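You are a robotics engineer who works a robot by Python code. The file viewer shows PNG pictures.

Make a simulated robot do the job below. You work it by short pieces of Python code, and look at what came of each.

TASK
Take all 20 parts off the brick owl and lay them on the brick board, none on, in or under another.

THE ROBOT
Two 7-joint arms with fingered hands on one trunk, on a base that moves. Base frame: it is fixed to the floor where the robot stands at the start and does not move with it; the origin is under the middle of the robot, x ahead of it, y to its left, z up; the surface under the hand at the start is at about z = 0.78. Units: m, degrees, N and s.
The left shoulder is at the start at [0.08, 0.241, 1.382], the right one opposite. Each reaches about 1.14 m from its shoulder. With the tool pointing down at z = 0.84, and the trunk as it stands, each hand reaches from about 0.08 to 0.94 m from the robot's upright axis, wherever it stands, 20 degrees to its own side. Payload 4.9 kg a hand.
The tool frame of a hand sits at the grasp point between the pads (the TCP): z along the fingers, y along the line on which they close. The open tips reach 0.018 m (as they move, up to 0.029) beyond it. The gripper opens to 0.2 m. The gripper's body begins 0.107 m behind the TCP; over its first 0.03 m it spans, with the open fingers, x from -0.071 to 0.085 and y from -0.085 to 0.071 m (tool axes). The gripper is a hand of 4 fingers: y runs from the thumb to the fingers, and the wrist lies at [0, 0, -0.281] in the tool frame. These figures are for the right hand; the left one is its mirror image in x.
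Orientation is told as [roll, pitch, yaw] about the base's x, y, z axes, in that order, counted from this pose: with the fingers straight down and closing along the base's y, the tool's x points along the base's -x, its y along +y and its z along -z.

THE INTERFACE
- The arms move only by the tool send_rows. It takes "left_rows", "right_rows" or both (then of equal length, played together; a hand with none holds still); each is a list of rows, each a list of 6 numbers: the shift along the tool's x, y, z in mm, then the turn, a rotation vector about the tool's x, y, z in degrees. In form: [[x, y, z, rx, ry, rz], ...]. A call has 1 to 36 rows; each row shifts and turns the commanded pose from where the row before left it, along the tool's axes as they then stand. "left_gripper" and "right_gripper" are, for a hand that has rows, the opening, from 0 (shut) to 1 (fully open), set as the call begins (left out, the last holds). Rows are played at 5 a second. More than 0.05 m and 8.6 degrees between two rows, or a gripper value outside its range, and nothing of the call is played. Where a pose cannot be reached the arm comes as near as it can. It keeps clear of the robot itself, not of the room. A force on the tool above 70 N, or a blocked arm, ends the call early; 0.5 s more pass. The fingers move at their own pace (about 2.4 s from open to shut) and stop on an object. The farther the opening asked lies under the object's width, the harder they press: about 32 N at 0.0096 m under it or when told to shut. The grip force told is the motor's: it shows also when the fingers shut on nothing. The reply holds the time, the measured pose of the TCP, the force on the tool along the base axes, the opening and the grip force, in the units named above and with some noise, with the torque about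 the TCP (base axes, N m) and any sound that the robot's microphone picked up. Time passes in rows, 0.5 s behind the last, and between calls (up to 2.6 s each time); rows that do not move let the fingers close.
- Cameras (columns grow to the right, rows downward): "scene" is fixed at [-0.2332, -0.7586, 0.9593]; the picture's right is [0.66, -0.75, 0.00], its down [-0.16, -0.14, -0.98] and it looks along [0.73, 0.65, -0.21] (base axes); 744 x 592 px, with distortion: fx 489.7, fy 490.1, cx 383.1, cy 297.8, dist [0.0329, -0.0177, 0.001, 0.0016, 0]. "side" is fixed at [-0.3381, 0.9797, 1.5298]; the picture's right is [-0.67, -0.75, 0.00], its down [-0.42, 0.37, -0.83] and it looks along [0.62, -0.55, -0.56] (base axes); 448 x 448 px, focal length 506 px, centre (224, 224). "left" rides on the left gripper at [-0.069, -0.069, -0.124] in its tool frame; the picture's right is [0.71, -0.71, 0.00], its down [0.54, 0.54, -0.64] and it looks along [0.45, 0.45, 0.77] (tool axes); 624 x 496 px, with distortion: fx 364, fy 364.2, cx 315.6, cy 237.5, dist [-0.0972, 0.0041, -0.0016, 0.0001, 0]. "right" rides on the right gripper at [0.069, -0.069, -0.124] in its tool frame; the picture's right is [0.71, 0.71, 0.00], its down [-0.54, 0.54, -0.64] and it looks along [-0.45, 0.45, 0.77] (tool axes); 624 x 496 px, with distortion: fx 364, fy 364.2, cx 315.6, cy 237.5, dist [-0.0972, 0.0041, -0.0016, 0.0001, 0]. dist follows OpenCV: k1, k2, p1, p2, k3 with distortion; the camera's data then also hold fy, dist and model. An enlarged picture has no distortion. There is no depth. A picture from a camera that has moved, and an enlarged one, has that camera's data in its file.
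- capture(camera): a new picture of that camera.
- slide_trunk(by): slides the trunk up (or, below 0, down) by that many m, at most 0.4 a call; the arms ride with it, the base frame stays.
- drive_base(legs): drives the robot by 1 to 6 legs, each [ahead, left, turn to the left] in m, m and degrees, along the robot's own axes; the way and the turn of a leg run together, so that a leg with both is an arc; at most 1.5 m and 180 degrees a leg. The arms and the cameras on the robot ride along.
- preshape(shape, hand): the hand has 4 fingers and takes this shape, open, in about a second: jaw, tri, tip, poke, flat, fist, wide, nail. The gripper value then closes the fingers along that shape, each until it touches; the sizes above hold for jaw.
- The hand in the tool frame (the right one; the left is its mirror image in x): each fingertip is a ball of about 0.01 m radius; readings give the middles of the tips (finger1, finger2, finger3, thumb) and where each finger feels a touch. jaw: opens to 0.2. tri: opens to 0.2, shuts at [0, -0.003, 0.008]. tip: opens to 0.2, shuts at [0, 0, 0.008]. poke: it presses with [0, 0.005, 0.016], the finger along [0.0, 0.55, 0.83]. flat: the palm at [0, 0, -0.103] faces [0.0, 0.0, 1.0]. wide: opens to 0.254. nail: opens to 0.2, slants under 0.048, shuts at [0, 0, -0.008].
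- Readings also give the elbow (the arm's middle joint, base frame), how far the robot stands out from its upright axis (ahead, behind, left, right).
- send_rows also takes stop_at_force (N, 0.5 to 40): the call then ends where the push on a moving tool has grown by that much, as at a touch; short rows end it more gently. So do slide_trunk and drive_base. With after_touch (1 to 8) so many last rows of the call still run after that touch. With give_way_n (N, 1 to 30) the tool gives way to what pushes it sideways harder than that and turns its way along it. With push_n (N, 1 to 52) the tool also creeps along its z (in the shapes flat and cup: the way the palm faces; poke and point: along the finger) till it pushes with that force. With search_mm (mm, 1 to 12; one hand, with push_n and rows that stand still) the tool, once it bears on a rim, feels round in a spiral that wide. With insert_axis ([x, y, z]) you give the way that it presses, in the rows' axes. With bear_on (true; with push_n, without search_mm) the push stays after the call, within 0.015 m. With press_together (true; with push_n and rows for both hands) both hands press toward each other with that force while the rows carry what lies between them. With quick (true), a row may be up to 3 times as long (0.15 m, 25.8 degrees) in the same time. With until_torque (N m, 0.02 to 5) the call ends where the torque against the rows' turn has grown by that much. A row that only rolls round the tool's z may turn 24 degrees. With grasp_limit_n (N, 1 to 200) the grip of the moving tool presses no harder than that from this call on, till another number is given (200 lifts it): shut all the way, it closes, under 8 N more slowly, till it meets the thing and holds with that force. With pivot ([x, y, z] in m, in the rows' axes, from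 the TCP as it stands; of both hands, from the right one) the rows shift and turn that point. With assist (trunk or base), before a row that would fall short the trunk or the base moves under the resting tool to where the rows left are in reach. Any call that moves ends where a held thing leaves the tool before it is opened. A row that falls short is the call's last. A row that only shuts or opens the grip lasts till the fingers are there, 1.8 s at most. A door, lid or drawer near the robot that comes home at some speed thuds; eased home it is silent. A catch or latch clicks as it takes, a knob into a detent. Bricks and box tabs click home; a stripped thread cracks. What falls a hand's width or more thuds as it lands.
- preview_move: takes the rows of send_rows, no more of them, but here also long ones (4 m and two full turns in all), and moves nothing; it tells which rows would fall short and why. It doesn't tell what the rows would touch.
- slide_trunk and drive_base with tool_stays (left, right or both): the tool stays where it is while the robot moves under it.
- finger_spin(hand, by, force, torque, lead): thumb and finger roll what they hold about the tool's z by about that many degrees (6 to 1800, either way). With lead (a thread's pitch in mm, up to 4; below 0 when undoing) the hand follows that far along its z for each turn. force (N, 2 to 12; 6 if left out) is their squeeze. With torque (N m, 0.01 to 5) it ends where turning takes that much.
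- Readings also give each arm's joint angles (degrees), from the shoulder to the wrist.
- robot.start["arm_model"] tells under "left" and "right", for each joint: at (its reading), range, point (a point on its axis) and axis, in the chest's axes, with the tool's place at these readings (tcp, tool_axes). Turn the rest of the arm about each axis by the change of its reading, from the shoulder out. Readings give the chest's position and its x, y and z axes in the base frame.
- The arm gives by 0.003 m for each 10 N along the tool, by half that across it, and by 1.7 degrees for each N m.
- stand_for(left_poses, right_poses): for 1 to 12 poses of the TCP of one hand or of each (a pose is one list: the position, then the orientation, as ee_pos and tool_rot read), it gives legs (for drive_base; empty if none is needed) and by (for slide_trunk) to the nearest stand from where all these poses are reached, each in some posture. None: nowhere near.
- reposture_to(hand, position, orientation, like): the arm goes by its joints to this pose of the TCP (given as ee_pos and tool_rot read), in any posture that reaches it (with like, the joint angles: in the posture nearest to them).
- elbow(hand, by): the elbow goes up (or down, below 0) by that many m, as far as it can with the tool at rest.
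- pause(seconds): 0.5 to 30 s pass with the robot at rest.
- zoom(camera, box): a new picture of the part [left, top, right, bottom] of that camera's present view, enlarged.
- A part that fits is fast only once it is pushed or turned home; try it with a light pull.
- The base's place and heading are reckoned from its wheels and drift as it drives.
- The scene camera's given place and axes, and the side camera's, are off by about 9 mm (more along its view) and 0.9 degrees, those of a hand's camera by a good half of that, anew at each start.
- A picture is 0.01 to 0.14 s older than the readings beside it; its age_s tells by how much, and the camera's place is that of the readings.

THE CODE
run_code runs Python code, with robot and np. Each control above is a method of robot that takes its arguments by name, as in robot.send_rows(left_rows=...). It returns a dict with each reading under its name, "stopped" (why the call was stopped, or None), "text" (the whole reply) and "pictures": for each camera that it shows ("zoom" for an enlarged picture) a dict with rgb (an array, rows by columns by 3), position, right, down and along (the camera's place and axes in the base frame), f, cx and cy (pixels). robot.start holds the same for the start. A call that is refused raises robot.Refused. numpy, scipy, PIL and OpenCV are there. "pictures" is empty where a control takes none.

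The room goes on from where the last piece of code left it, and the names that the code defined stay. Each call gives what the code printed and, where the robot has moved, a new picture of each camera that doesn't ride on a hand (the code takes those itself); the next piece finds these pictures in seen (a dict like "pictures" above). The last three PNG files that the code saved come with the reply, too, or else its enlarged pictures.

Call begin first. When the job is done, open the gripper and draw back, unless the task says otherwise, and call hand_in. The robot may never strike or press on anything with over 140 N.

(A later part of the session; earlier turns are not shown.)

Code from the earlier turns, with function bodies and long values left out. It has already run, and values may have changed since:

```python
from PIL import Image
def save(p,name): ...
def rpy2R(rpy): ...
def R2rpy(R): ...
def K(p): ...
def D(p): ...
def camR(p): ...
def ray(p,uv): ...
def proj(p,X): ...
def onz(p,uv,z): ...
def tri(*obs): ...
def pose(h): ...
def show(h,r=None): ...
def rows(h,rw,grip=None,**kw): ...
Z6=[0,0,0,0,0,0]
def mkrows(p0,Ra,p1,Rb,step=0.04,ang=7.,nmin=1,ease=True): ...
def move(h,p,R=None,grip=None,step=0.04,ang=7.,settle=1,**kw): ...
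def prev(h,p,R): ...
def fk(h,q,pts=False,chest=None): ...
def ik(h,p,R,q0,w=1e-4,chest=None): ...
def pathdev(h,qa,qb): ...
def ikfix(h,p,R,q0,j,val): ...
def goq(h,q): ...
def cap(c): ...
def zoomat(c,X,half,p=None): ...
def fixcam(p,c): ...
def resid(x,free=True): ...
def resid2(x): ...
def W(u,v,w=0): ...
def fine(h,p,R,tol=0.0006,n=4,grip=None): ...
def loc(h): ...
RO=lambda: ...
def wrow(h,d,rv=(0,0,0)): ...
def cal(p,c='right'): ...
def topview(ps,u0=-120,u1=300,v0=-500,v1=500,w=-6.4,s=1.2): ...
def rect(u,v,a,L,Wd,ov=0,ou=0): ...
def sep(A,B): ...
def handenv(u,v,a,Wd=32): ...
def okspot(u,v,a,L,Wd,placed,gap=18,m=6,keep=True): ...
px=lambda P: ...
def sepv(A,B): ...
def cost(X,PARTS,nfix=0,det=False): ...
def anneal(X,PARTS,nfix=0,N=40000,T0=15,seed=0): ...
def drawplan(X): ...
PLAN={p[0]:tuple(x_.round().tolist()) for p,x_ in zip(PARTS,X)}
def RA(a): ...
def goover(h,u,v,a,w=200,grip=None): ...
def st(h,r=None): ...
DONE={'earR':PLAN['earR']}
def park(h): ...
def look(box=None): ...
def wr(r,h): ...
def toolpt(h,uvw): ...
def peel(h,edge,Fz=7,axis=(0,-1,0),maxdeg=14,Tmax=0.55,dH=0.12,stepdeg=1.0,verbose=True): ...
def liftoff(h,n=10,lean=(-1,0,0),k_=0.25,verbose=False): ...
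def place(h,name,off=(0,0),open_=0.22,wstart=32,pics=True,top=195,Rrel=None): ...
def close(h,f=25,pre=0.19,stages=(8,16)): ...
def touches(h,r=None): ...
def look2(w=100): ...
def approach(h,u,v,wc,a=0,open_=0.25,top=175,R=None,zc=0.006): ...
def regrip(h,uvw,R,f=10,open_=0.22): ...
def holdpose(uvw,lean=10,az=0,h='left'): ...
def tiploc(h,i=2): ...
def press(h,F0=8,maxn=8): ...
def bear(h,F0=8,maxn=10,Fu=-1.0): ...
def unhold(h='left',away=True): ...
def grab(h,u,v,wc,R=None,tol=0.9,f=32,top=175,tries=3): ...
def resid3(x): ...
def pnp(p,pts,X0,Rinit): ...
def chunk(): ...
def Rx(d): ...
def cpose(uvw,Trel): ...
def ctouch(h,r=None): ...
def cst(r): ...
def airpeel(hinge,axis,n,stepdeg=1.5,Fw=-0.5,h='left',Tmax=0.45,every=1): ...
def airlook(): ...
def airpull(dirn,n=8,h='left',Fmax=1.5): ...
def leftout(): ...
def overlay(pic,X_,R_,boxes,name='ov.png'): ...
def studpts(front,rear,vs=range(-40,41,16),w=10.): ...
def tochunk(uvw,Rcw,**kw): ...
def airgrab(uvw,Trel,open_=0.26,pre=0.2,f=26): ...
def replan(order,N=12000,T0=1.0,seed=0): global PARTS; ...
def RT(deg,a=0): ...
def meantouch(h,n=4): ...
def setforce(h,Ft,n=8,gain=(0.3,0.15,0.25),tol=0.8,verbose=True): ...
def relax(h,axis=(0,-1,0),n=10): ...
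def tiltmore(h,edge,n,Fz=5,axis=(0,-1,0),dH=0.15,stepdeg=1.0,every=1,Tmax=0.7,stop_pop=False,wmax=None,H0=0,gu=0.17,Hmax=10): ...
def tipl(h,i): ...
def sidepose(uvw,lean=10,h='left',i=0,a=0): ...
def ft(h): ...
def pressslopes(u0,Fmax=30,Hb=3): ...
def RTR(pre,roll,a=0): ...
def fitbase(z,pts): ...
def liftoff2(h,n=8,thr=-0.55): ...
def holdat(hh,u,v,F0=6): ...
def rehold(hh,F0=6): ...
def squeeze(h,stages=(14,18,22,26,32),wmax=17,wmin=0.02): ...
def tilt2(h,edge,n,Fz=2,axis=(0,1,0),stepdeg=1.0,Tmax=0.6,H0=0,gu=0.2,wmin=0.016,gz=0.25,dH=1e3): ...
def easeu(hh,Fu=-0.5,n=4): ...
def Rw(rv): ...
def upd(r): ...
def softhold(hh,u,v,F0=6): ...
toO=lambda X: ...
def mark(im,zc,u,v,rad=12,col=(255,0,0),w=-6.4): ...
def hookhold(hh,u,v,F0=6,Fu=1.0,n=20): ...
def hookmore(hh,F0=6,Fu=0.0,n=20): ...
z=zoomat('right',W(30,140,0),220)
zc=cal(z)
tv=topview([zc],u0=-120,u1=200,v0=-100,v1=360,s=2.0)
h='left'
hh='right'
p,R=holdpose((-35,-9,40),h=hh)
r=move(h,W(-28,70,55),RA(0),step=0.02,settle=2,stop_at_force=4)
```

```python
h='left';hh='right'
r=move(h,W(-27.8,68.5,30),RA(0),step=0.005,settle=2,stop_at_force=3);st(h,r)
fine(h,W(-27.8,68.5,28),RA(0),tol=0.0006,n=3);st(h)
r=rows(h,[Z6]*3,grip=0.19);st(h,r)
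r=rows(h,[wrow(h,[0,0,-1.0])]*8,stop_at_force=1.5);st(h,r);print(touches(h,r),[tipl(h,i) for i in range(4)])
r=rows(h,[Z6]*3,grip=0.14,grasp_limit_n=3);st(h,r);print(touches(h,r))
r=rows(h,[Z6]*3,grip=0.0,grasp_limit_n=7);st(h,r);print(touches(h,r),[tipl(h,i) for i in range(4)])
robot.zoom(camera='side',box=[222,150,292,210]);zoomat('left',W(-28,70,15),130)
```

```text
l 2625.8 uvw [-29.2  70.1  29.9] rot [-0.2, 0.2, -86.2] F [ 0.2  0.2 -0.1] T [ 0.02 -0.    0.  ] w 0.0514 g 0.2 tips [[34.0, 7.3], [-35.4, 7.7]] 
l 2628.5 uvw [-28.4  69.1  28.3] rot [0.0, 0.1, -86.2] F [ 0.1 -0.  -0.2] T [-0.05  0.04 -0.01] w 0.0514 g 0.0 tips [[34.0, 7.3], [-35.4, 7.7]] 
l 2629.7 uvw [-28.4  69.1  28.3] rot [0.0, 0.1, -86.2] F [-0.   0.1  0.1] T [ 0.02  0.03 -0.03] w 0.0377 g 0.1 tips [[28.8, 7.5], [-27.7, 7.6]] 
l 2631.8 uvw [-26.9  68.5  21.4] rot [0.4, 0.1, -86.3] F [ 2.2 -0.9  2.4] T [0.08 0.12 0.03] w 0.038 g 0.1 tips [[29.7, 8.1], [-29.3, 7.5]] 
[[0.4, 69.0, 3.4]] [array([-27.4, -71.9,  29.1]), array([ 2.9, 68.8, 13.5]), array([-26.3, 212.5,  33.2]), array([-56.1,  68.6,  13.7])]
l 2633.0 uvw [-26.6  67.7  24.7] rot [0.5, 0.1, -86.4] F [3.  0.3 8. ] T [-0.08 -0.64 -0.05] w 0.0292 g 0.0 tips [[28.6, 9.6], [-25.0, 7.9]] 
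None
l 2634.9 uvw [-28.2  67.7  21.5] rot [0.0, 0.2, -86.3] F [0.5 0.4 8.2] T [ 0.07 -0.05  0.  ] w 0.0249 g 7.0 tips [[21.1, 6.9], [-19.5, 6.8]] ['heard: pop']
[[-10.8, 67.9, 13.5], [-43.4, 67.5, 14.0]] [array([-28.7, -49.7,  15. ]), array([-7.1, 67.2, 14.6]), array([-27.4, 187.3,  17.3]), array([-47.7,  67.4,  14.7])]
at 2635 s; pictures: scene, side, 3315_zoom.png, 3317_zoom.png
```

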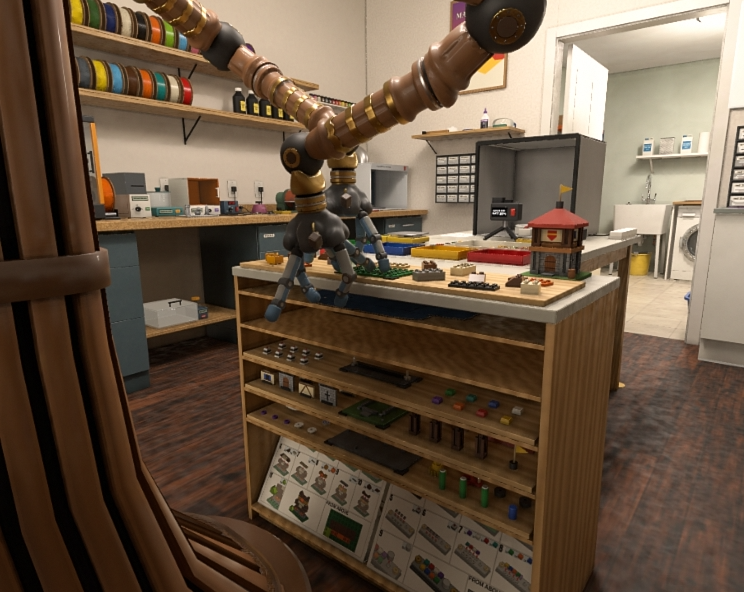

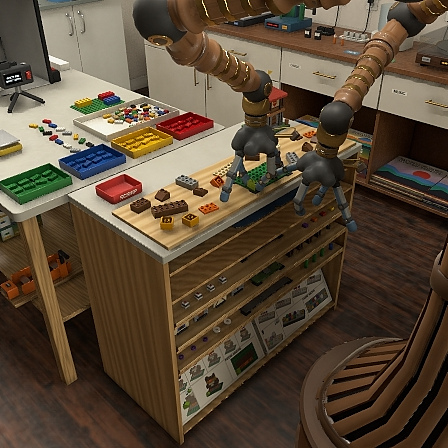

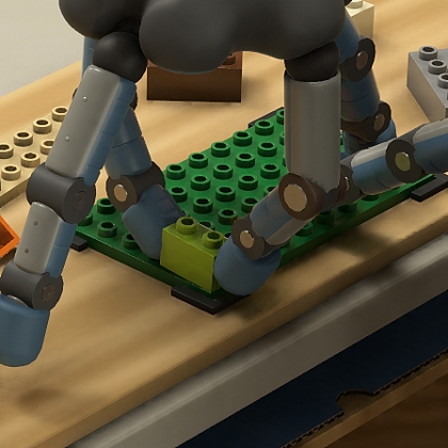

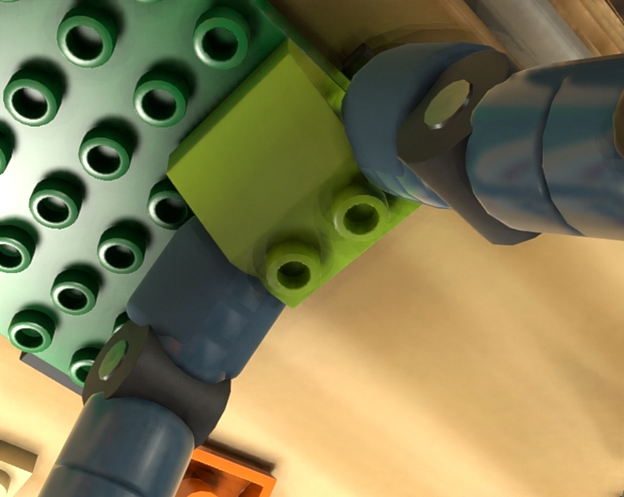

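```python
h='left';hh='right'
r=rows(h,[Z6]*3,grip=0.0,grasp_limit_n=13);st(h,r);print(touches(h,r))
tilt2(h,(-11.5,68,0.5),9,Fz=3.5,stepdeg=1.3,gz=0.2,H0=0,gu=0.12,wmin=0.018)
r=rows(hh,[Z6]*3);F,T=st(hh,r);print(tipl(hh,2))
robot.zoom(camera='side',box=[222,150,292,210]);zoomat('left',W(-28,70,15),130)
```

```text
l 2636.0 uvw [-27.2  68.2  20.5] rot [0.1, 0.2, -86.3] F [-0.7  0.1  4.7] T [-0.   -0.05  0.  ] w 0.0241 g 13.3 tips [[20.1, 5.7], [-19.2, 8.8]] 
None
l 2637.4 uvw [-26.8  68.   20.4] rot [-1.0, -0.1, -86.3] F [-0.3  0.7  4.5] T [-0.05 -0.11 -0.04] w 0.0243 g 13.1 tips [[20.1, 5.7], [-19.2, 8.8]] 
       None
l 2638.2 uvw [-26.6  68.5  20.8] rot [-2.3, 0.2, -86.3] F [-0.6  0.2  3.7] T [-0.03 -0.2  -0.02] w 0.0243 g 13.2 tips [[20.1, 5.7], [-19.2, 8.8]] 
       None
l 2639.0 uvw [-27.   67.4  21.2] rot [-3.5, 0.3, -86.4] F [ 0.3 -0.1  3.7] T [-0.02 -0.21  0.01] w 0.0243 g 13.2 tips [[20.1, 5.7], [-19.2, 8.8]] 
       None
l 2639.8 uvw [-26.3  67.2  22. ] rot [-5.2, -0.1, -85.9] F [-0.1  0.   2.8] T [-0.03 -0.21  0.02] w 0.0243 g 13.1 tips [[20.1, 5.7], [-19.2, 8.8]] 
       None
l 2640.6 uvw [-26.5  68.   23.4] rot [-6.2, 0.0, -86.0] F [-0.5 -0.5  2.8] T [-0.06 -0.2   0.02] w 0.0243 g 12.5 tips [[20.0, 5.7], [-19.2, 8.8]] 
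       None
l 2641.4 uvw [-26.3  67.6  23.8] rot [-7.5, 0.2, -86.0] F [0.8 0.4 3.2] T [ 0.   -0.26  0.  ] w 0.0243 g 13.1 tips [[19.6, 6.3], [-19.2, 8.8]] 
       None
l 2642.2 uvw [-25.4  67.3  23.2] rot [-9.0, 0.0, -86.1] F [ 0.4 -0.3  3.2] T [ 0.01 -0.2   0.02] w 0.0243 g 13.0 tips [[19.6, 6.3], [-19.2, 8.8]] 
       None
l 2643.0 uvw [-25.1  67.7  23.6] rot [-10.2, 0.2, -86.0] F [ 0.6 -0.5  3.2] T [-0.05 -0.28  0.  ] w 0.0243 g 13.4 tips [[19.6, 6.3], [-19.2, 8.8]] 
       None
l 2643.7 uvw [-24.1  67.4  24.1] rot [-11.5, 0.1, -86.1] F [ 0.3 -0.6  5.2] T [ 0.07 -0.06 -0.02] w 0.0245 g 13.0 tips [[20.1, 5.2], [-19.2, 8.8]] 
       [[-9.3, 68.1, 14.2], [-41.3, 66.8, 19.1]]
r 2644.4 uvw [-174.2  -10.5  -28.9] rot [0.1, -11.2, 3.7] F [-3.3 -0.3  4.1] T [-0.02 -0.21 -0.02] w 0.0492 g 0.1 tips [[33.1, 8.7], [-32.5, 7.5]] 
[-31.7 -10.3  15. ]
at 2644 s; pictures: scene, side, 3331_zoom.png, 3333_zoom.png
```

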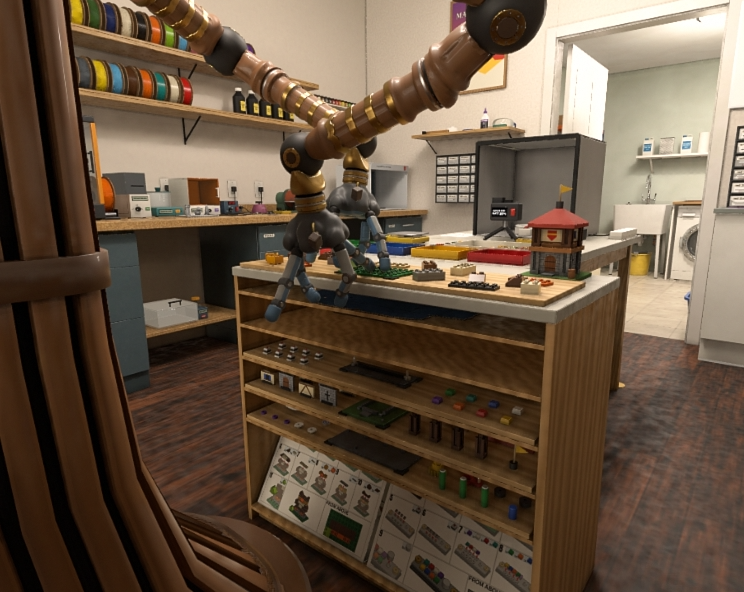

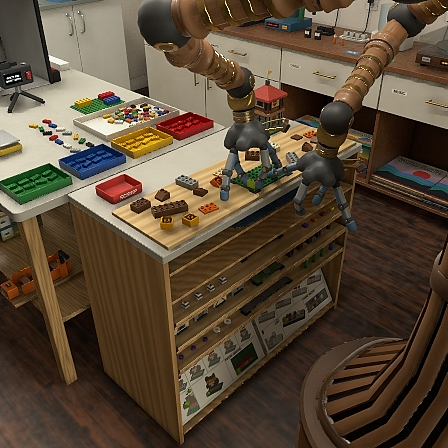

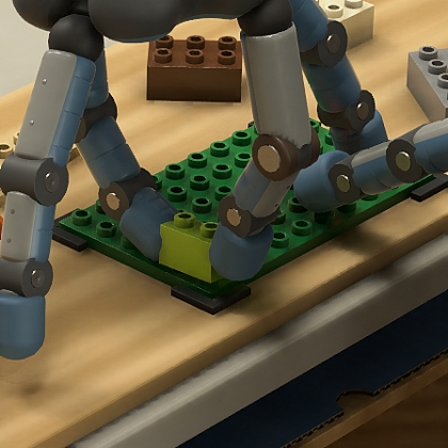

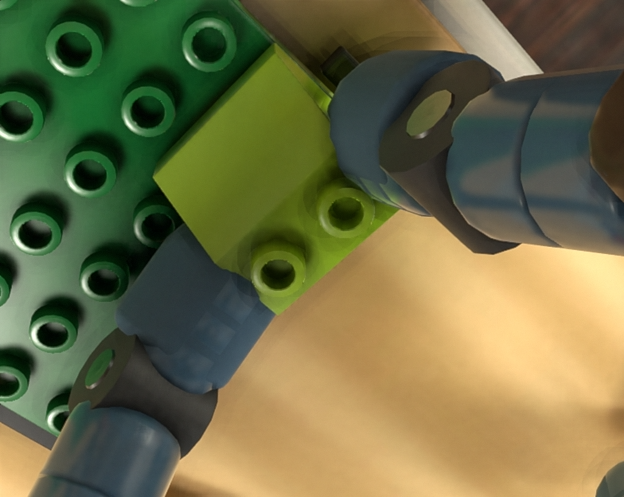

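```python
h='left';hh='right'
tilt2(h,(-11.5,68,0.5),10,Fz=1.0,stepdeg=1.4,gz=0.2,H0=0,gu=0.12,wmin=0.018)
r=rows(hh,[Z6]*3);F,T=st(hh,r);print(tipl(hh,2))
robot.zoom(camera='side',box=[222,150,292,210]);zoomat('left',W(-28,70,15),130)
```

```text
l 2645.9 uvw [-22.6  68.9  24.6] rot [-13.0, 0.2, -86.0] F [-0.1 -0.9  3.3] T [-0.06 -0.07  0.01] w 0.0245 g 12.9 tips [[20.1, 5.2], [-19.2, 8.8]] 
       None
l 2646.7 uvw [-21.6  67.5  24.1] rot [-14.2, 0.2, -86.0] F [ 0.1 -0.6  2.6] T [-0.03 -0.08  0.02] w 0.0245 g 12.9 tips [[20.1, 5.2], [-19.2, 8.8]] 
       None
l 2647.5 uvw [-20.6  67.8  26.5] rot [-16.1, 0.1, -86.0] F [-0.6 -0.5  2. ] T [-0.04 -0.03  0.01] w 0.0245 g 12.6 tips [[20.1, 5.2], [-19.2, 8.8]] 
       None
l 2648.3 uvw [-21.   68.2  25.9] rot [-17.3, 0.3, -85.9] F [-0.7  0.1  1.4] T [-0.   -0.02 -0.03] w 0.0245 g 13.4 tips [[19.8, 6.0], [-19.2, 8.8]] 
       None
l 2649.1 uvw [-20.5  68.1  25.9] rot [-18.4, 0.0, -86.0] F [-1.1 -0.6  1.9] T [ 0.02 -0.05 -0.01] w 0.0244 g 13.0 tips [[19.7, 4.8], [-19.2, 8.8]] 
       None
l 2649.9 uvw [-21.   67.4  27.2] rot [-19.7, 0.3, -85.9] F [ 0.4 -0.2  2.7] T [-0.03  0.    0.03] w 0.0244 g 13.1 tips [[19.7, 4.8], [-19.2, 8.8]] 
       None
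l 2650.7 uvw [-19.1  66.9  27.7] rot [-21.5, 0.1, -86.0] F [ 0.3 -0.3  3. ] T [-0.04 -0.07 -0.03] w 0.0245 g 13.3 tips [[19.7, 4.8], [-19.2, 8.8]] 
       None
l 2651.3 uvw [-20.   67.2  26.8] rot [-23.0, 0.3, -85.9] F [0.1 0.6 0.9] T [-0.02 -0.02 -0.05] w 0.0245 g 12.7 tips [[20.1, 5.8], [-19.2, 8.8]] 
       [[-7.5, 67.3, 14.7], [-36.9, 67.6, 25.4]]
l 2652.2 uvw [-19.3  68.4  27.6] rot [-24.1, 0.1, -86.0] F [ 0.  -0.2  1.8] T [-0.02 -0.03  0.03] w 0.0245 g 13.1 tips [[20.1, 5.8], [-19.2, 8.8]] 
       None
l 2653.0 uvw [-19.2  66.6  28.4] rot [-25.4, 0.2, -86.0] F [-0.5  0.3  1.5] T [ 0.    0.03 -0.01] w 0.0245 g 12.6 tips [[20.1, 5.8], [-19.2, 8.8]] 
       None
r 2653.8 uvw [-174.   -10.7  -28.9] rot [0.1, -11.1, 3.7] F [-2.6 -0.4  3.7] T [ 0.06 -1.11  0.03] w 0.0492 g 0.0 tips [[33.1, 8.7], [-32.5, 7.5]] 
[-31.4 -10.4  14.8]
at 2654 s; pictures: scene, side, 3347_zoom.png, 3349_zoom.png
```

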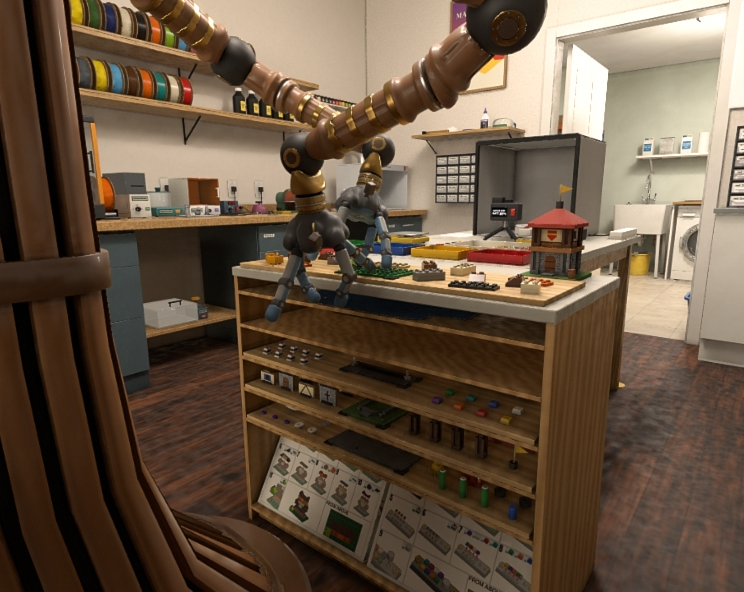

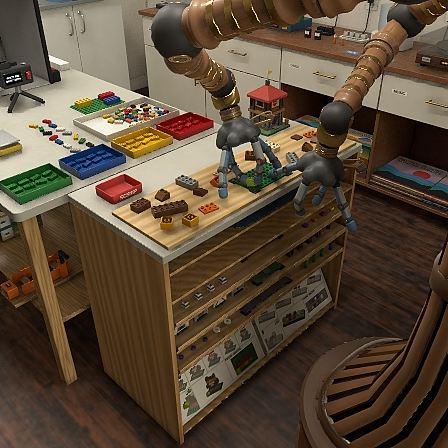

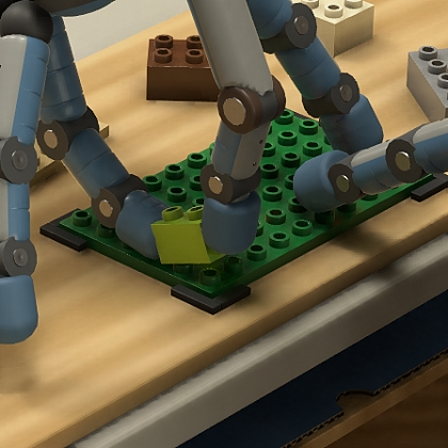

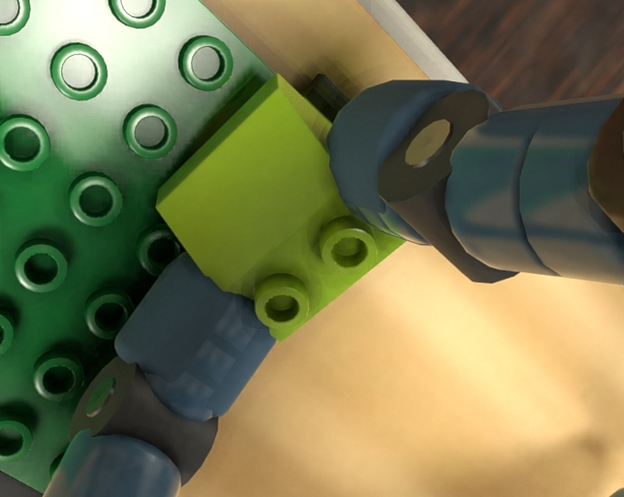

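```python
h='left';hh='right'
ok=True
for k in range(6):
    r=rows(h,[wrow(h,[0.3,0,1.8])]+[Z6]*3);F,T=st(h,r)
    if F[2]<-1.5 or r['stopped']: ok=False;break
robot.zoom(camera='side',box=[222,150,292,210])
if ok:
    r=rows(hh,[wrow(hh,[-0.3,0,2.5])]*6+[wrow(hh,[-5,0,10])]*3+[Z6]);st(hh,r)
    r=rows(h,[wrow(h,[1,1,8])]*2+[wrow(h,[2,6,20])]*3+[Z6]);st(h,r)
    p,R=holdpose((-90,-200,170),h=hh);move(hh,p,R,settle=0,step=0.03)
    u,v,a=PLAN['lime']
    r=move(h,W(u,v,130),RA(0),step=0.02,ang=5,settle=0)
    R=Rw([0,-1.5,0])@RA(a);print(prev(h,W(u,v,130),R).split('\n')[0])
    r=move(h,W(u,v,130),R,ang=6,settle=1)
    r=move(h,W(u,v,55),R,step=0.02,settle=2);st(h,r);print([tipl(h,i) for i in range(4)])
    robot.zoom(camera='side',box=[185,150,285,230]);zoomat('left',W(u,v,30),250)
```

```text
l 2654.6 uvw [-18.7  66.5  29. ] rot [-25.4, 0.2, -86.0] F [-0.2  0.1  0.4] T [-0.   -0.03  0.02] w 0.0239 g 13.0 tips [[20.1, 5.8], [-19.2, 8.8]] 
l 2655.5 uvw [-17.5  68.6  30.5] rot [-25.4, 0.2, -86.0] F [-0.   0.2  0.3] T [-0.   -0.04 -0.01] w 0.0239 g 13.0 tips [[20.1, 5.8], [-19.2, 8.8]] 
l 2656.4 uvw [-17.1  66.8  32.2] rot [-25.4, 0.2, -86.0] F [ 0.  -0.1 -0.1] T [ 0.02 -0.01  0.01] w 0.0239 g 12.1 tips [[20.1, 5.8], [-19.2, 8.8]] 
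l 2657.3 uvw [-15.4  67.4  34.3] rot [-25.4, 0.2, -86.0] F [-0.2 -0.1  0. ] T [ 0.02 -0.    0.  ] w 0.0239 g 13.2 tips [[20.1, 5.8], [-19.2, 8.8]] 
l 2658.2 uvw [-15.8  67.1  36.4] rot [-25.4, 0.2, -86.0] F [-0.3 -0.1 -0.1] T [ 0.01 -0.    0.01] w 0.0239 g 12.9 tips [[20.1, 5.8], [-19.2, 8.8]] 
l 2659.9 uvw [-16.4  68.6  38.1] rot [-25.4, 0.2, -85.9] F [-0.1 -0.1  0.1] T [ 0.01 -0.04  0.  ] w 0.0239 g 12.3 tips [[20.1, 5.8], [-19.2, 8.8]] 
r 2662.2 uvw [-189.   -12.1   15.7] rot [0.0, -10.0, 3.8] F [-0.2  0.  -0.1] T [0.   0.   0.01] w 0.0492 g 0.0 tips [[33.1, 8.7], [-32.5, 7.5]] 
l 2663.7 uvw [ -7.6  89.  114.6] rot [-25.4, 0.1, -86.0] F [-0.2  0.1  0.8] T [0.01 0.02 0.03] w 0.0242 g 13.4 tips [[20.1, 5.8], [-17.6, 8.4]] 
every row is in reach
l 2674.4 uvw [  0.9 144.4  53.6] rot [0.0, -1.5, 3.5] F [0.2 0.6 0.1] T [ 0.01 -0.02  0.  ] w 0.0239 g 12.9 tips [[20.1, 5.8], [-17.6, 8.4]] 
[array([115.6, 144.5,  49.7]), array([  1.4, 164.5,  47.8]), array([-113.6,  145.1,   44.1]), array([  1.1, 126.8,  45.2])]
at 2674 s; pictures: scene, side, 3357_zoom.png, 3365_zoom.png, 3367_zoom.png
```

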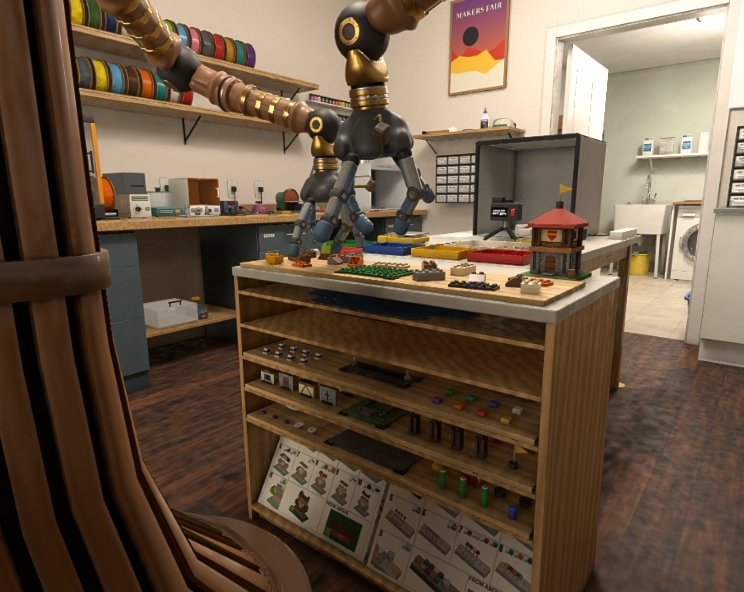

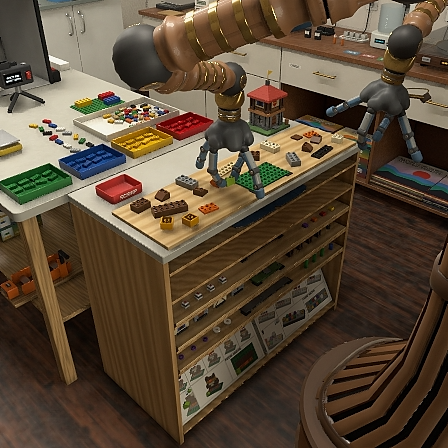

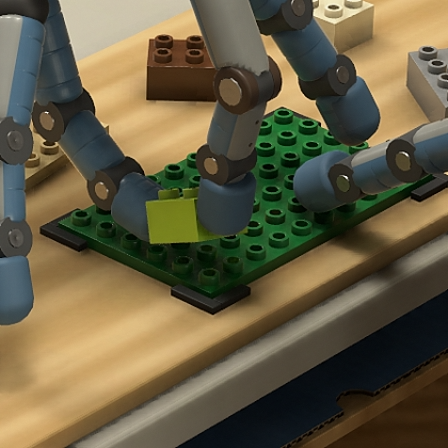

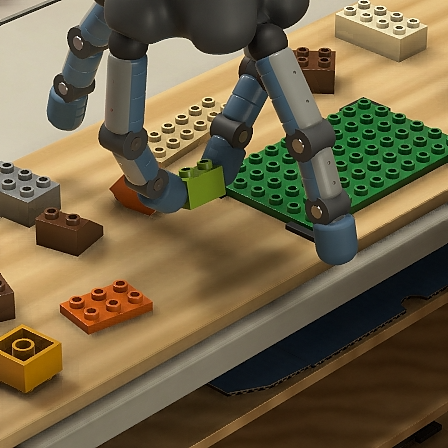

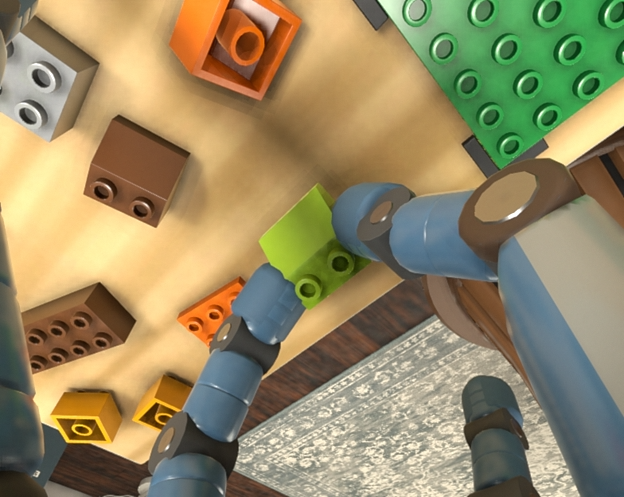

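```python
h='left'
u,v,a=PLAN['lime'];R=Rw([0,-1.5,0])@RA(a)
r=move(h,W(u,v,28),R,step=0.006,settle=2,stop_at_force=2.5);st(h,r)
if not r['stopped']:
    r=rows(h,[wrow(h,[0,0,-1.5])]*14,stop_at_force=2);st(h,r);print(touches(h,r),[tipl(h,i) for i in range(4)])
if loc(h)[2]<21:
    r=rows(h,[Z6]*3,grip=0.0,grasp_limit_n=4);st(h,r)
    for g in (0.16,0.20,0.26):
        r=rows(h,[Z6]*3,grip=g);st(h,r);print('   ',touches(h,r))
robot.zoom(camera='side',box=[195,160,275,230]);zoomat('left',W(u,v,5),150)
```

```text
l 2676.6 uvw [  2.4 144.8  27.6] rot [0.0, -1.5, 4.0] F [-0.1 -0.2  0. ] T [-0.02  0.01  0.01] w 0.0248 g 13.1 tips [[19.4, 5.9], [-19.7, 8.1]] 
l 2679.6 uvw [  3.3 145.8  12.9] rot [-0.3, -1.4, 4.0] F [-1.2 -0.9 21.4] T [-0.49  0.14 -0.01] w 0.0228 g 13.1 tips [[21.1, 6.8], [-17.1, 7.0]] 
None [array([118. , 146.8,   8.8]), array([  1.8, 166.8,   6. ]), array([-111.3,  145.4,    3.6]), array([  3.6, 128.7,   6. ])]
l 2680.7 uvw [  3.7 145.8  13.4] rot [-0.4, -1.4, 4.0] F [-0.8 -2.1 14.8] T [0.25 0.09 0.03] w 0.0227 g 4.8 tips [[21.9, 8.3], [-17.9, 8.4]] 
l 2682.6 uvw [  3.7 144.9  15.4] rot [-0.2, -1.3, 4.0] F [-0.1  0.4  3.6] T [ 0.13  0.02 -0.02] w 0.0337 g 0.1 tips [[25.2, 8.0], [-26.1, 7.7]] 
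    None
l 2683.9 uvw [  4.  145.1  15.8] rot [-0.3, -1.6, 4.1] F [ 0.2 -0.2  0. ] T [-0.02  0.   -0.01] w 0.0411 g 0.0 tips [[29.5, 7.9], [-29.3, 8.4]] 
    None
l 2684.9 uvw [  4.  145.1  15.8] rot [-0.3, -1.5, 4.0] F [0.  0.  0.4] T [-0.01 -0.01  0.  ] w 0.0531 g 0.0 tips [[35.5, 7.3], [-36.8, 8.3]] 
    None
at 2685 s; pictures: scene, side, 3375_zoom.png, 3377_zoom.png
```

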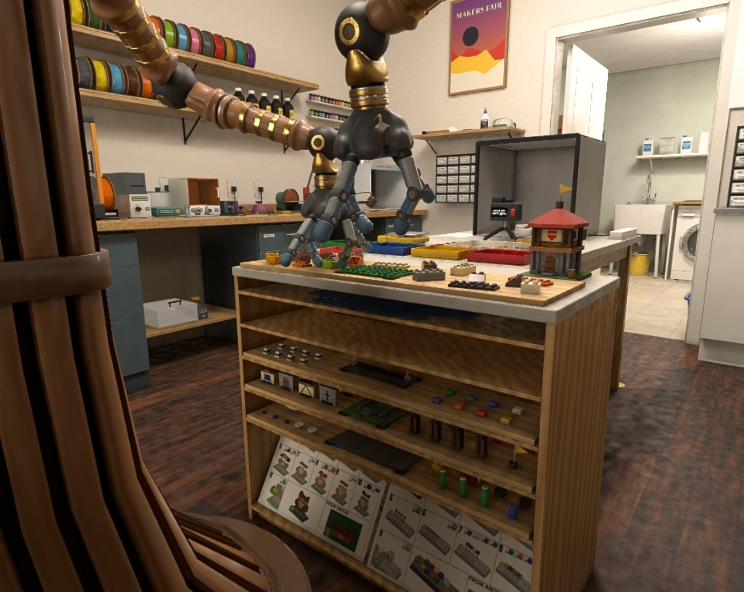

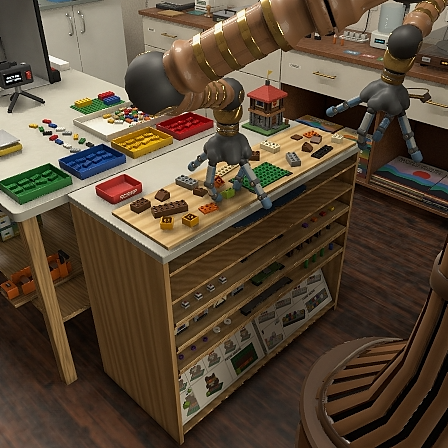

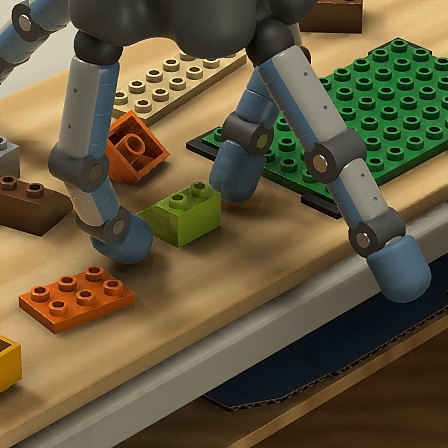

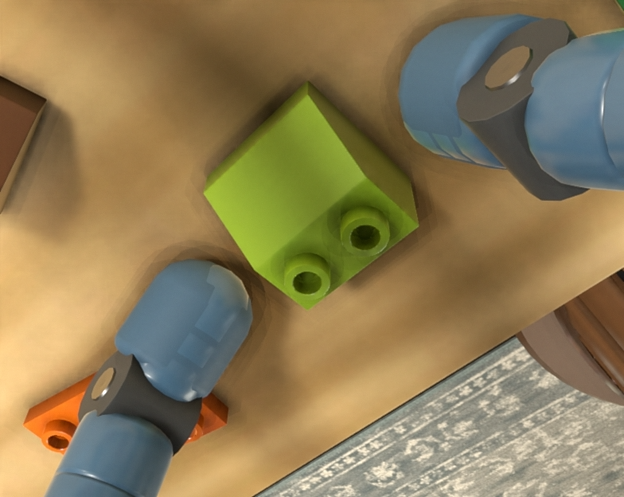

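```python
h='left';hh='right';DONE['lime']=PLAN['lime']
r=rows(h,[wrow(h,[0,0,5])]*3+[wrow(h,[0,0,20])]*5+[Z6]);st(h,r)
r=move(h,W(-20,200,240),None,step=0.03,settle=0)
print(prev(h,W(-150,560,330),RA(45)).split('\n')[0]);r=move(h,W(-150,560,330),RA(45),step=0.035,ang=6,settle=0);st(h,r)
r=move(hh,W(-60,-230,290),RA(45),step=0.03,ang=6,settle=0,grip=1.0)
pics=[]
for v in (-260,0,230):
    t=prev(hh,W(20,v,300),RA(45)).split('\n')[0];print(t)
    if 'every row' not in t: continue
    r=move(hh,W(20,v,300),RA(45),step=0.03,settle=4);st(hh,r)
    p=cap(hh);pics.append(cal(p));Image.fromarray(p['rgb']).resize((1248,992),Image.LANCZOS).save(f's{len(pics)}.png')
```

```text
l 2686.9 uvw [  2.6 146.  123.6] rot [-0.1, -1.8, 4.2] F [-0.7  0.   0. ] T [-0.01  0.01  0.01] w 0.0537 g 0.0 tips [[35.9, 7.9], [-36.8, 8.3]] 
every row is in reach
l 2692.0 uvw [-149.7  561.1  330.6] rot [-0.2, 0.3, -41.0] F [-0.2  0.5 -0.4] T [-0.03  0.04  0.01] w 0.0537 g 0.0 tips [[35.9, 7.9], [-36.8, 8.3]] 
every row is in reach
r 2697.1 uvw [  19.9 -260.7  299.5] rot [-0.1, -0.1, -41.2] F [0.2 0.2 0.2] T [ 0.04  0.02 -0.03] w 0.2001 g 0.0 tips [[110.5, 8.1], [-110.0, 7.4]] 
every row is in reach
r 2700.4 uvw [ 22.7   0.2 300.5] rot [-0.2, -0.2, -41.3] F [ 0.1  0.2 -0.2] T [0.01 0.01 0.02] w 0.2001 g 0.0 tips [[110.5, 8.1], [-110.0, 7.4]] 
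every row is in reach
r 2703.8 uvw [ 19.1 230.4 303.6] rot [0.0, 0.2, -41.3] F [ 0. -0. -0.] T [0.   0.02 0.03] w 0.2001 g 0.1 tips [[110.5, 8.1], [-110.0, 7.4]]
at 2704 s; pictures: scene, side, s1.png, s2.png, s3.png
```

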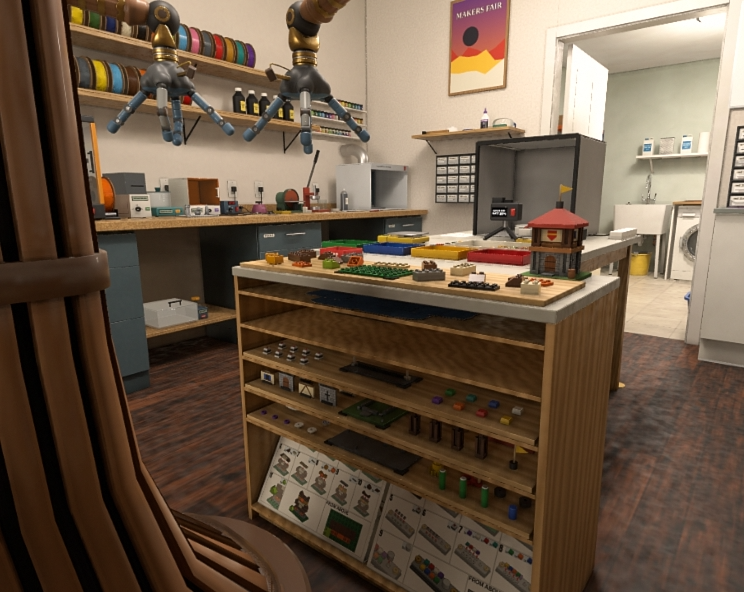

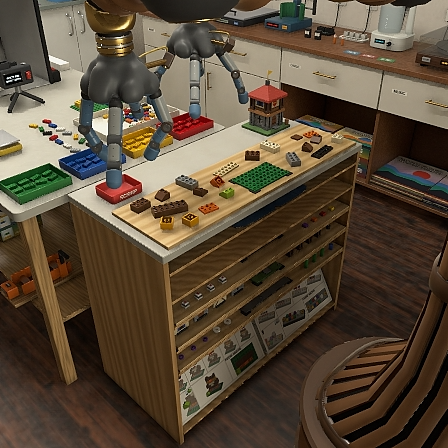

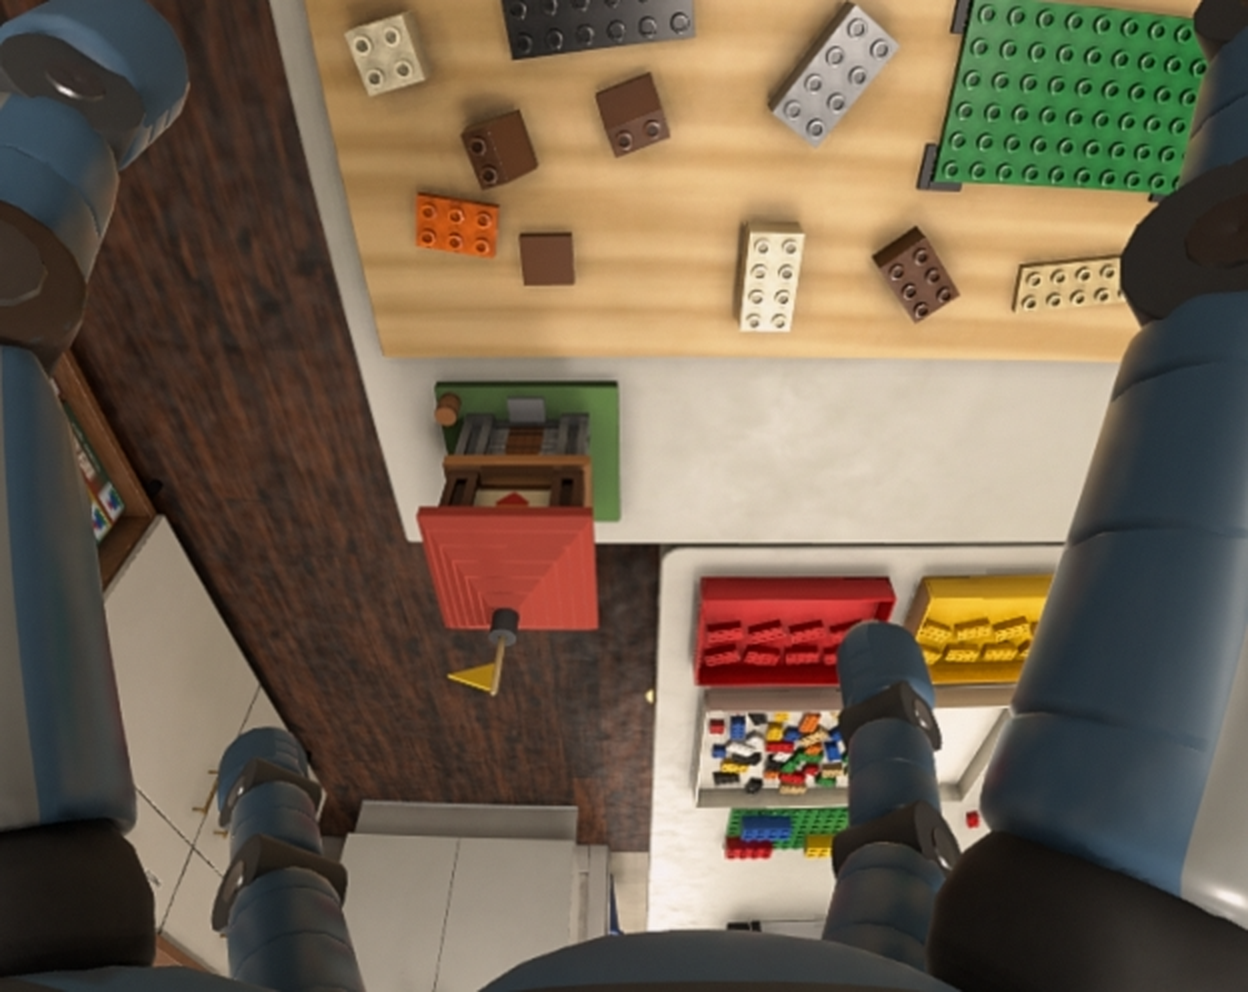

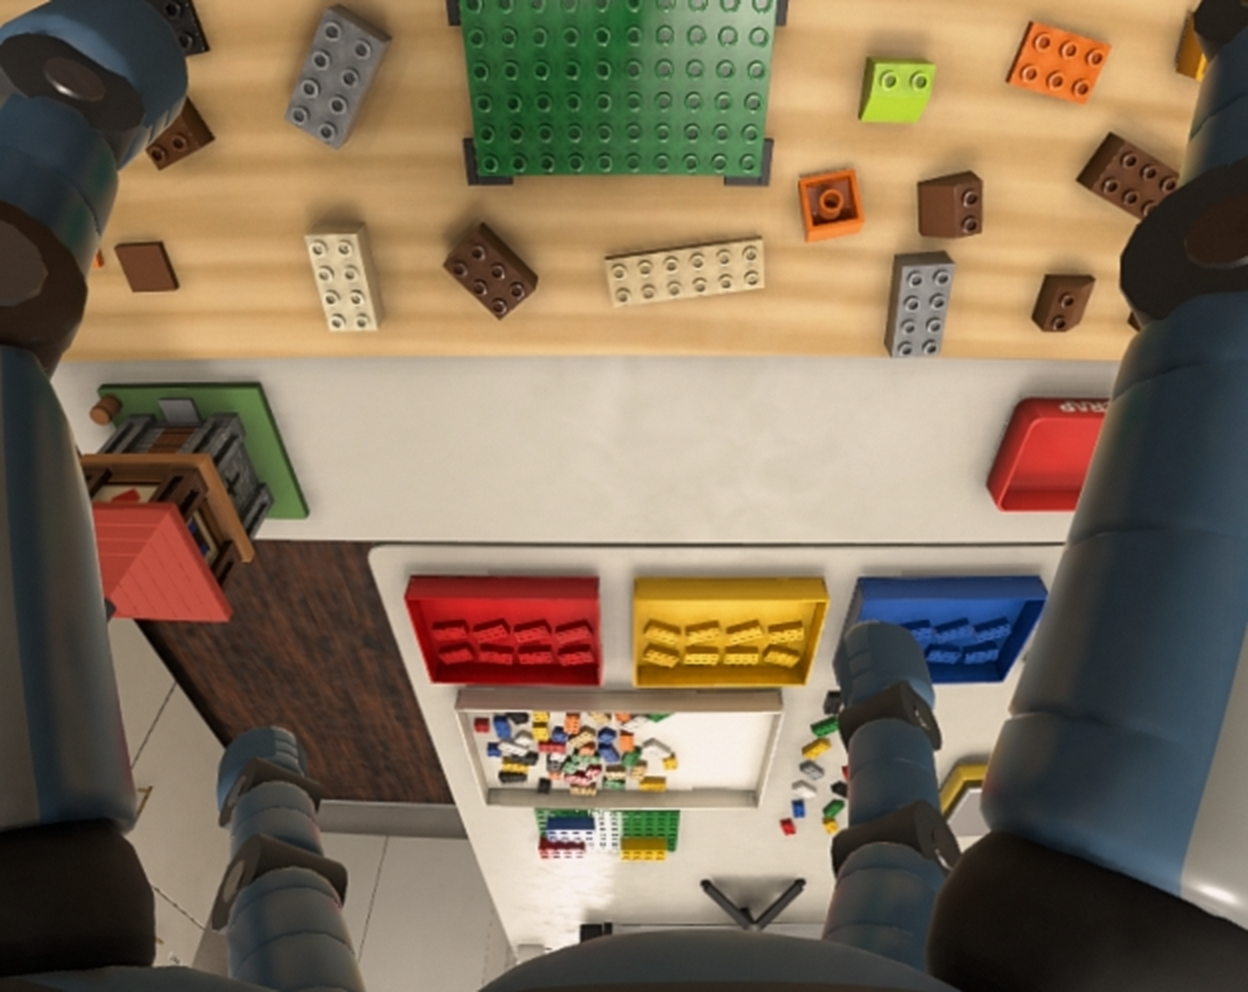

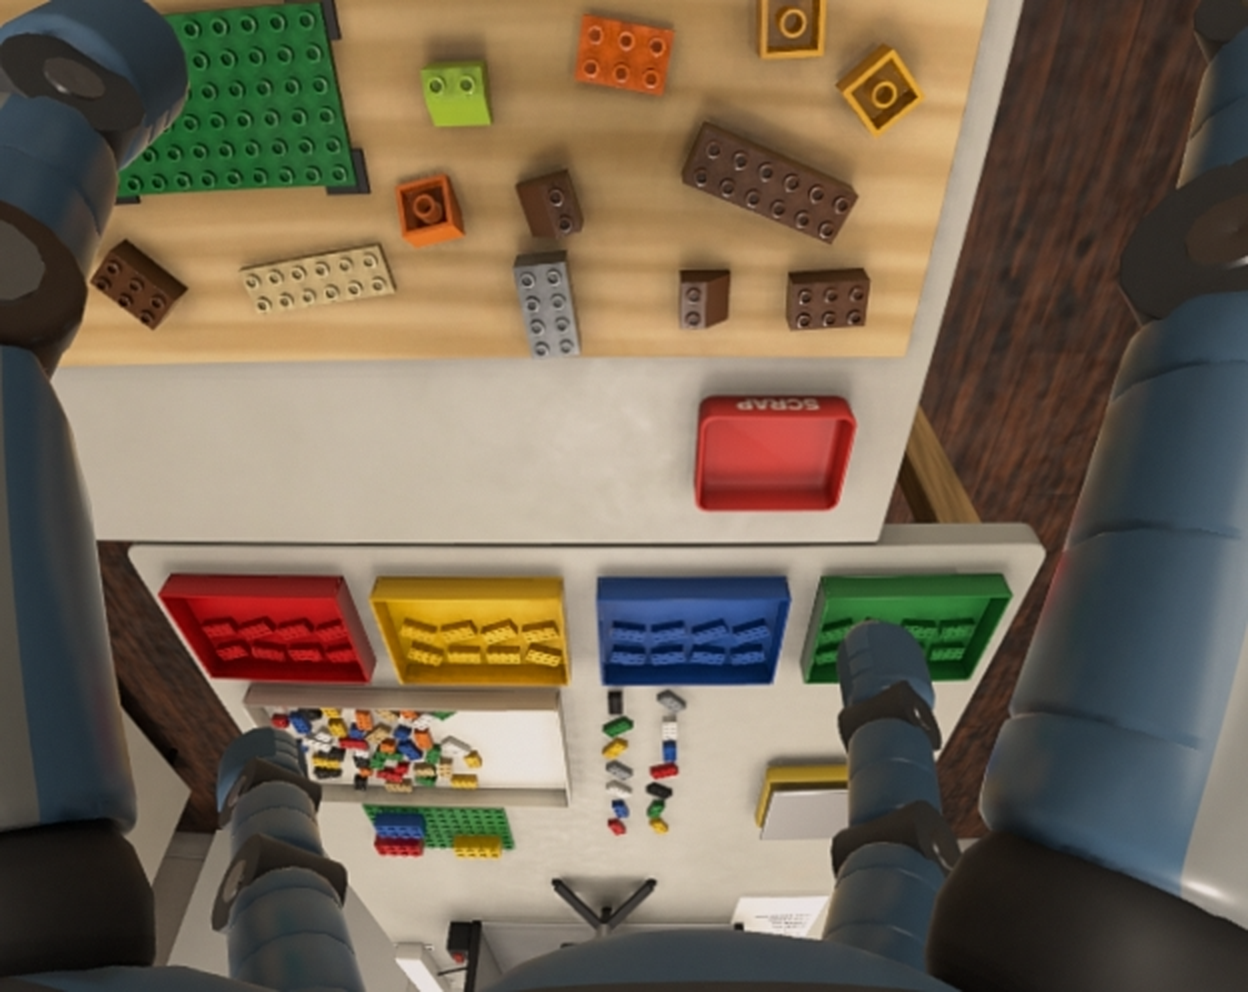

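```python
hh='right';h='left'
pics=[]
for v in (230,0,-260):
    t=prev(hh,W(-50,v,310),RA(45)).split('\n')[0]
    if 'every row' not in t: print(t);continue
    r=move(hh,W(-50,v,310),RA(45),step=0.03,settle=4);pics.append(cal(cap(hh)))
tv=[topview([p],u0=-110,u1=210,v0=a,v1=b,s=1.6) for p,(a,b) in zip(pics,((130,460),(-130,130),(-460,-130)))]
Image.fromarray(np.hstack(tv)).save('all.png')
t=prev(hh,W(-190,-420,300),RA(45)).split('\n')[0];print(t)
if 'every row' in t: r=move(hh,W(-190,-420,300),RA(45),step=0.03,settle=2,grip=1.0);st(hh,r)
r=rows(h,[Z6]*8,grip=1.0);st(h,r)
r=upd(robot.pause(seconds=3))
robot.zoom(camera='side',box=[100,90,360,290]);robot.zoom(camera='scene',box=[230,170,610,340])
```

```text
every row is in reach
r 2714.9 uvw [-188.5 -422.2  298.4] rot [0.0, -0.1, -41.2] F [-0.   0.1  0.1] T [0.01 0.03 0.  ] w 0.2001 g 0.1 tips [[110.5, 8.1], [-110.0, 7.4]] 
l 2718.3 uvw [-149.5  558.6  329.2] rot [-0.2, 0.2, -41.0] F [-0.  -0.   0.1] T [-0.01  0.   -0.06] w 0.1999 g 0.0 tips [[110.0, 8.0], [-108.8, 9.4]]
at 2721 s; pictures: scene, side, all.png
```

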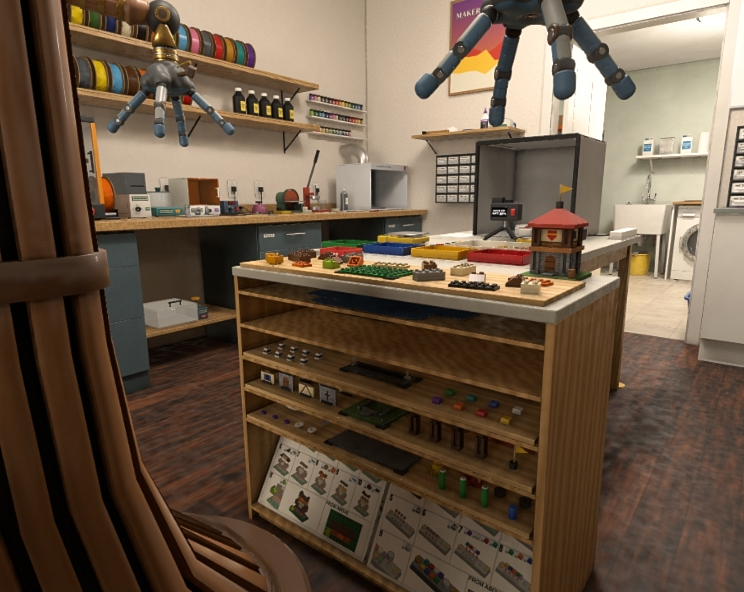

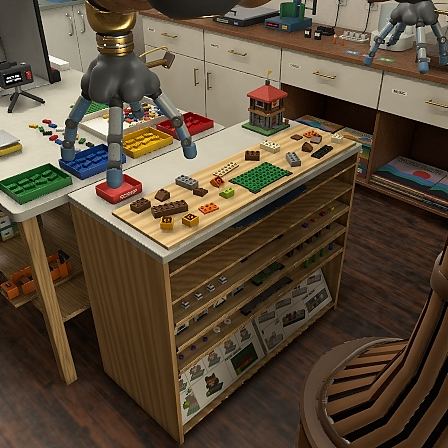

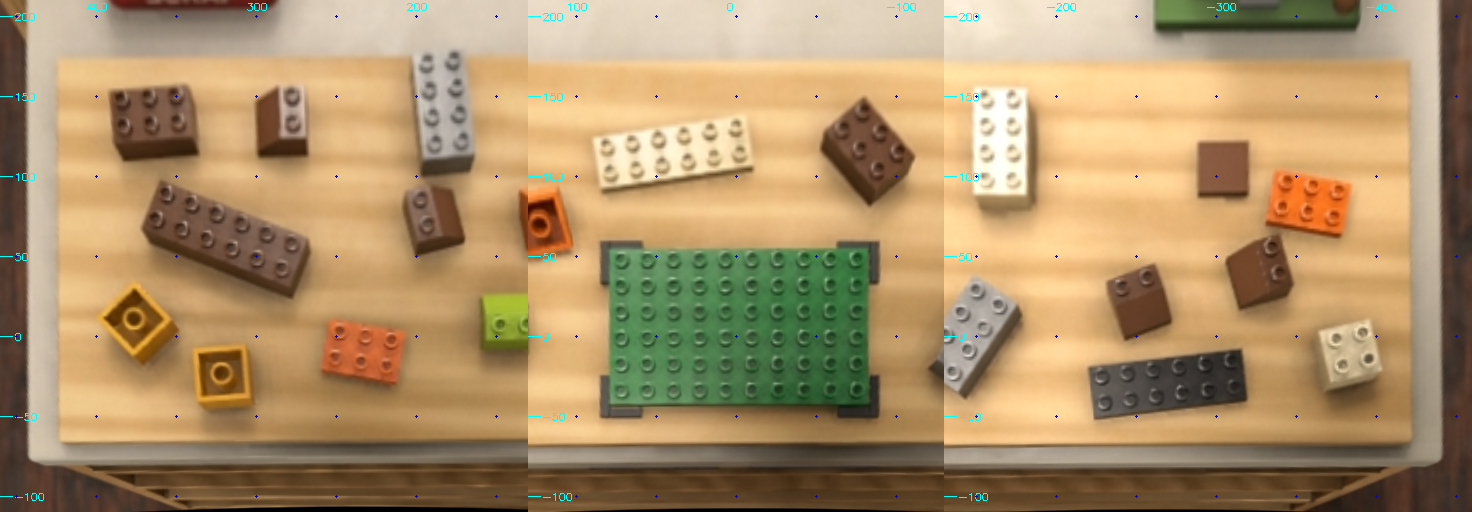

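Request:
hand_in()

```text
Handed in.
```

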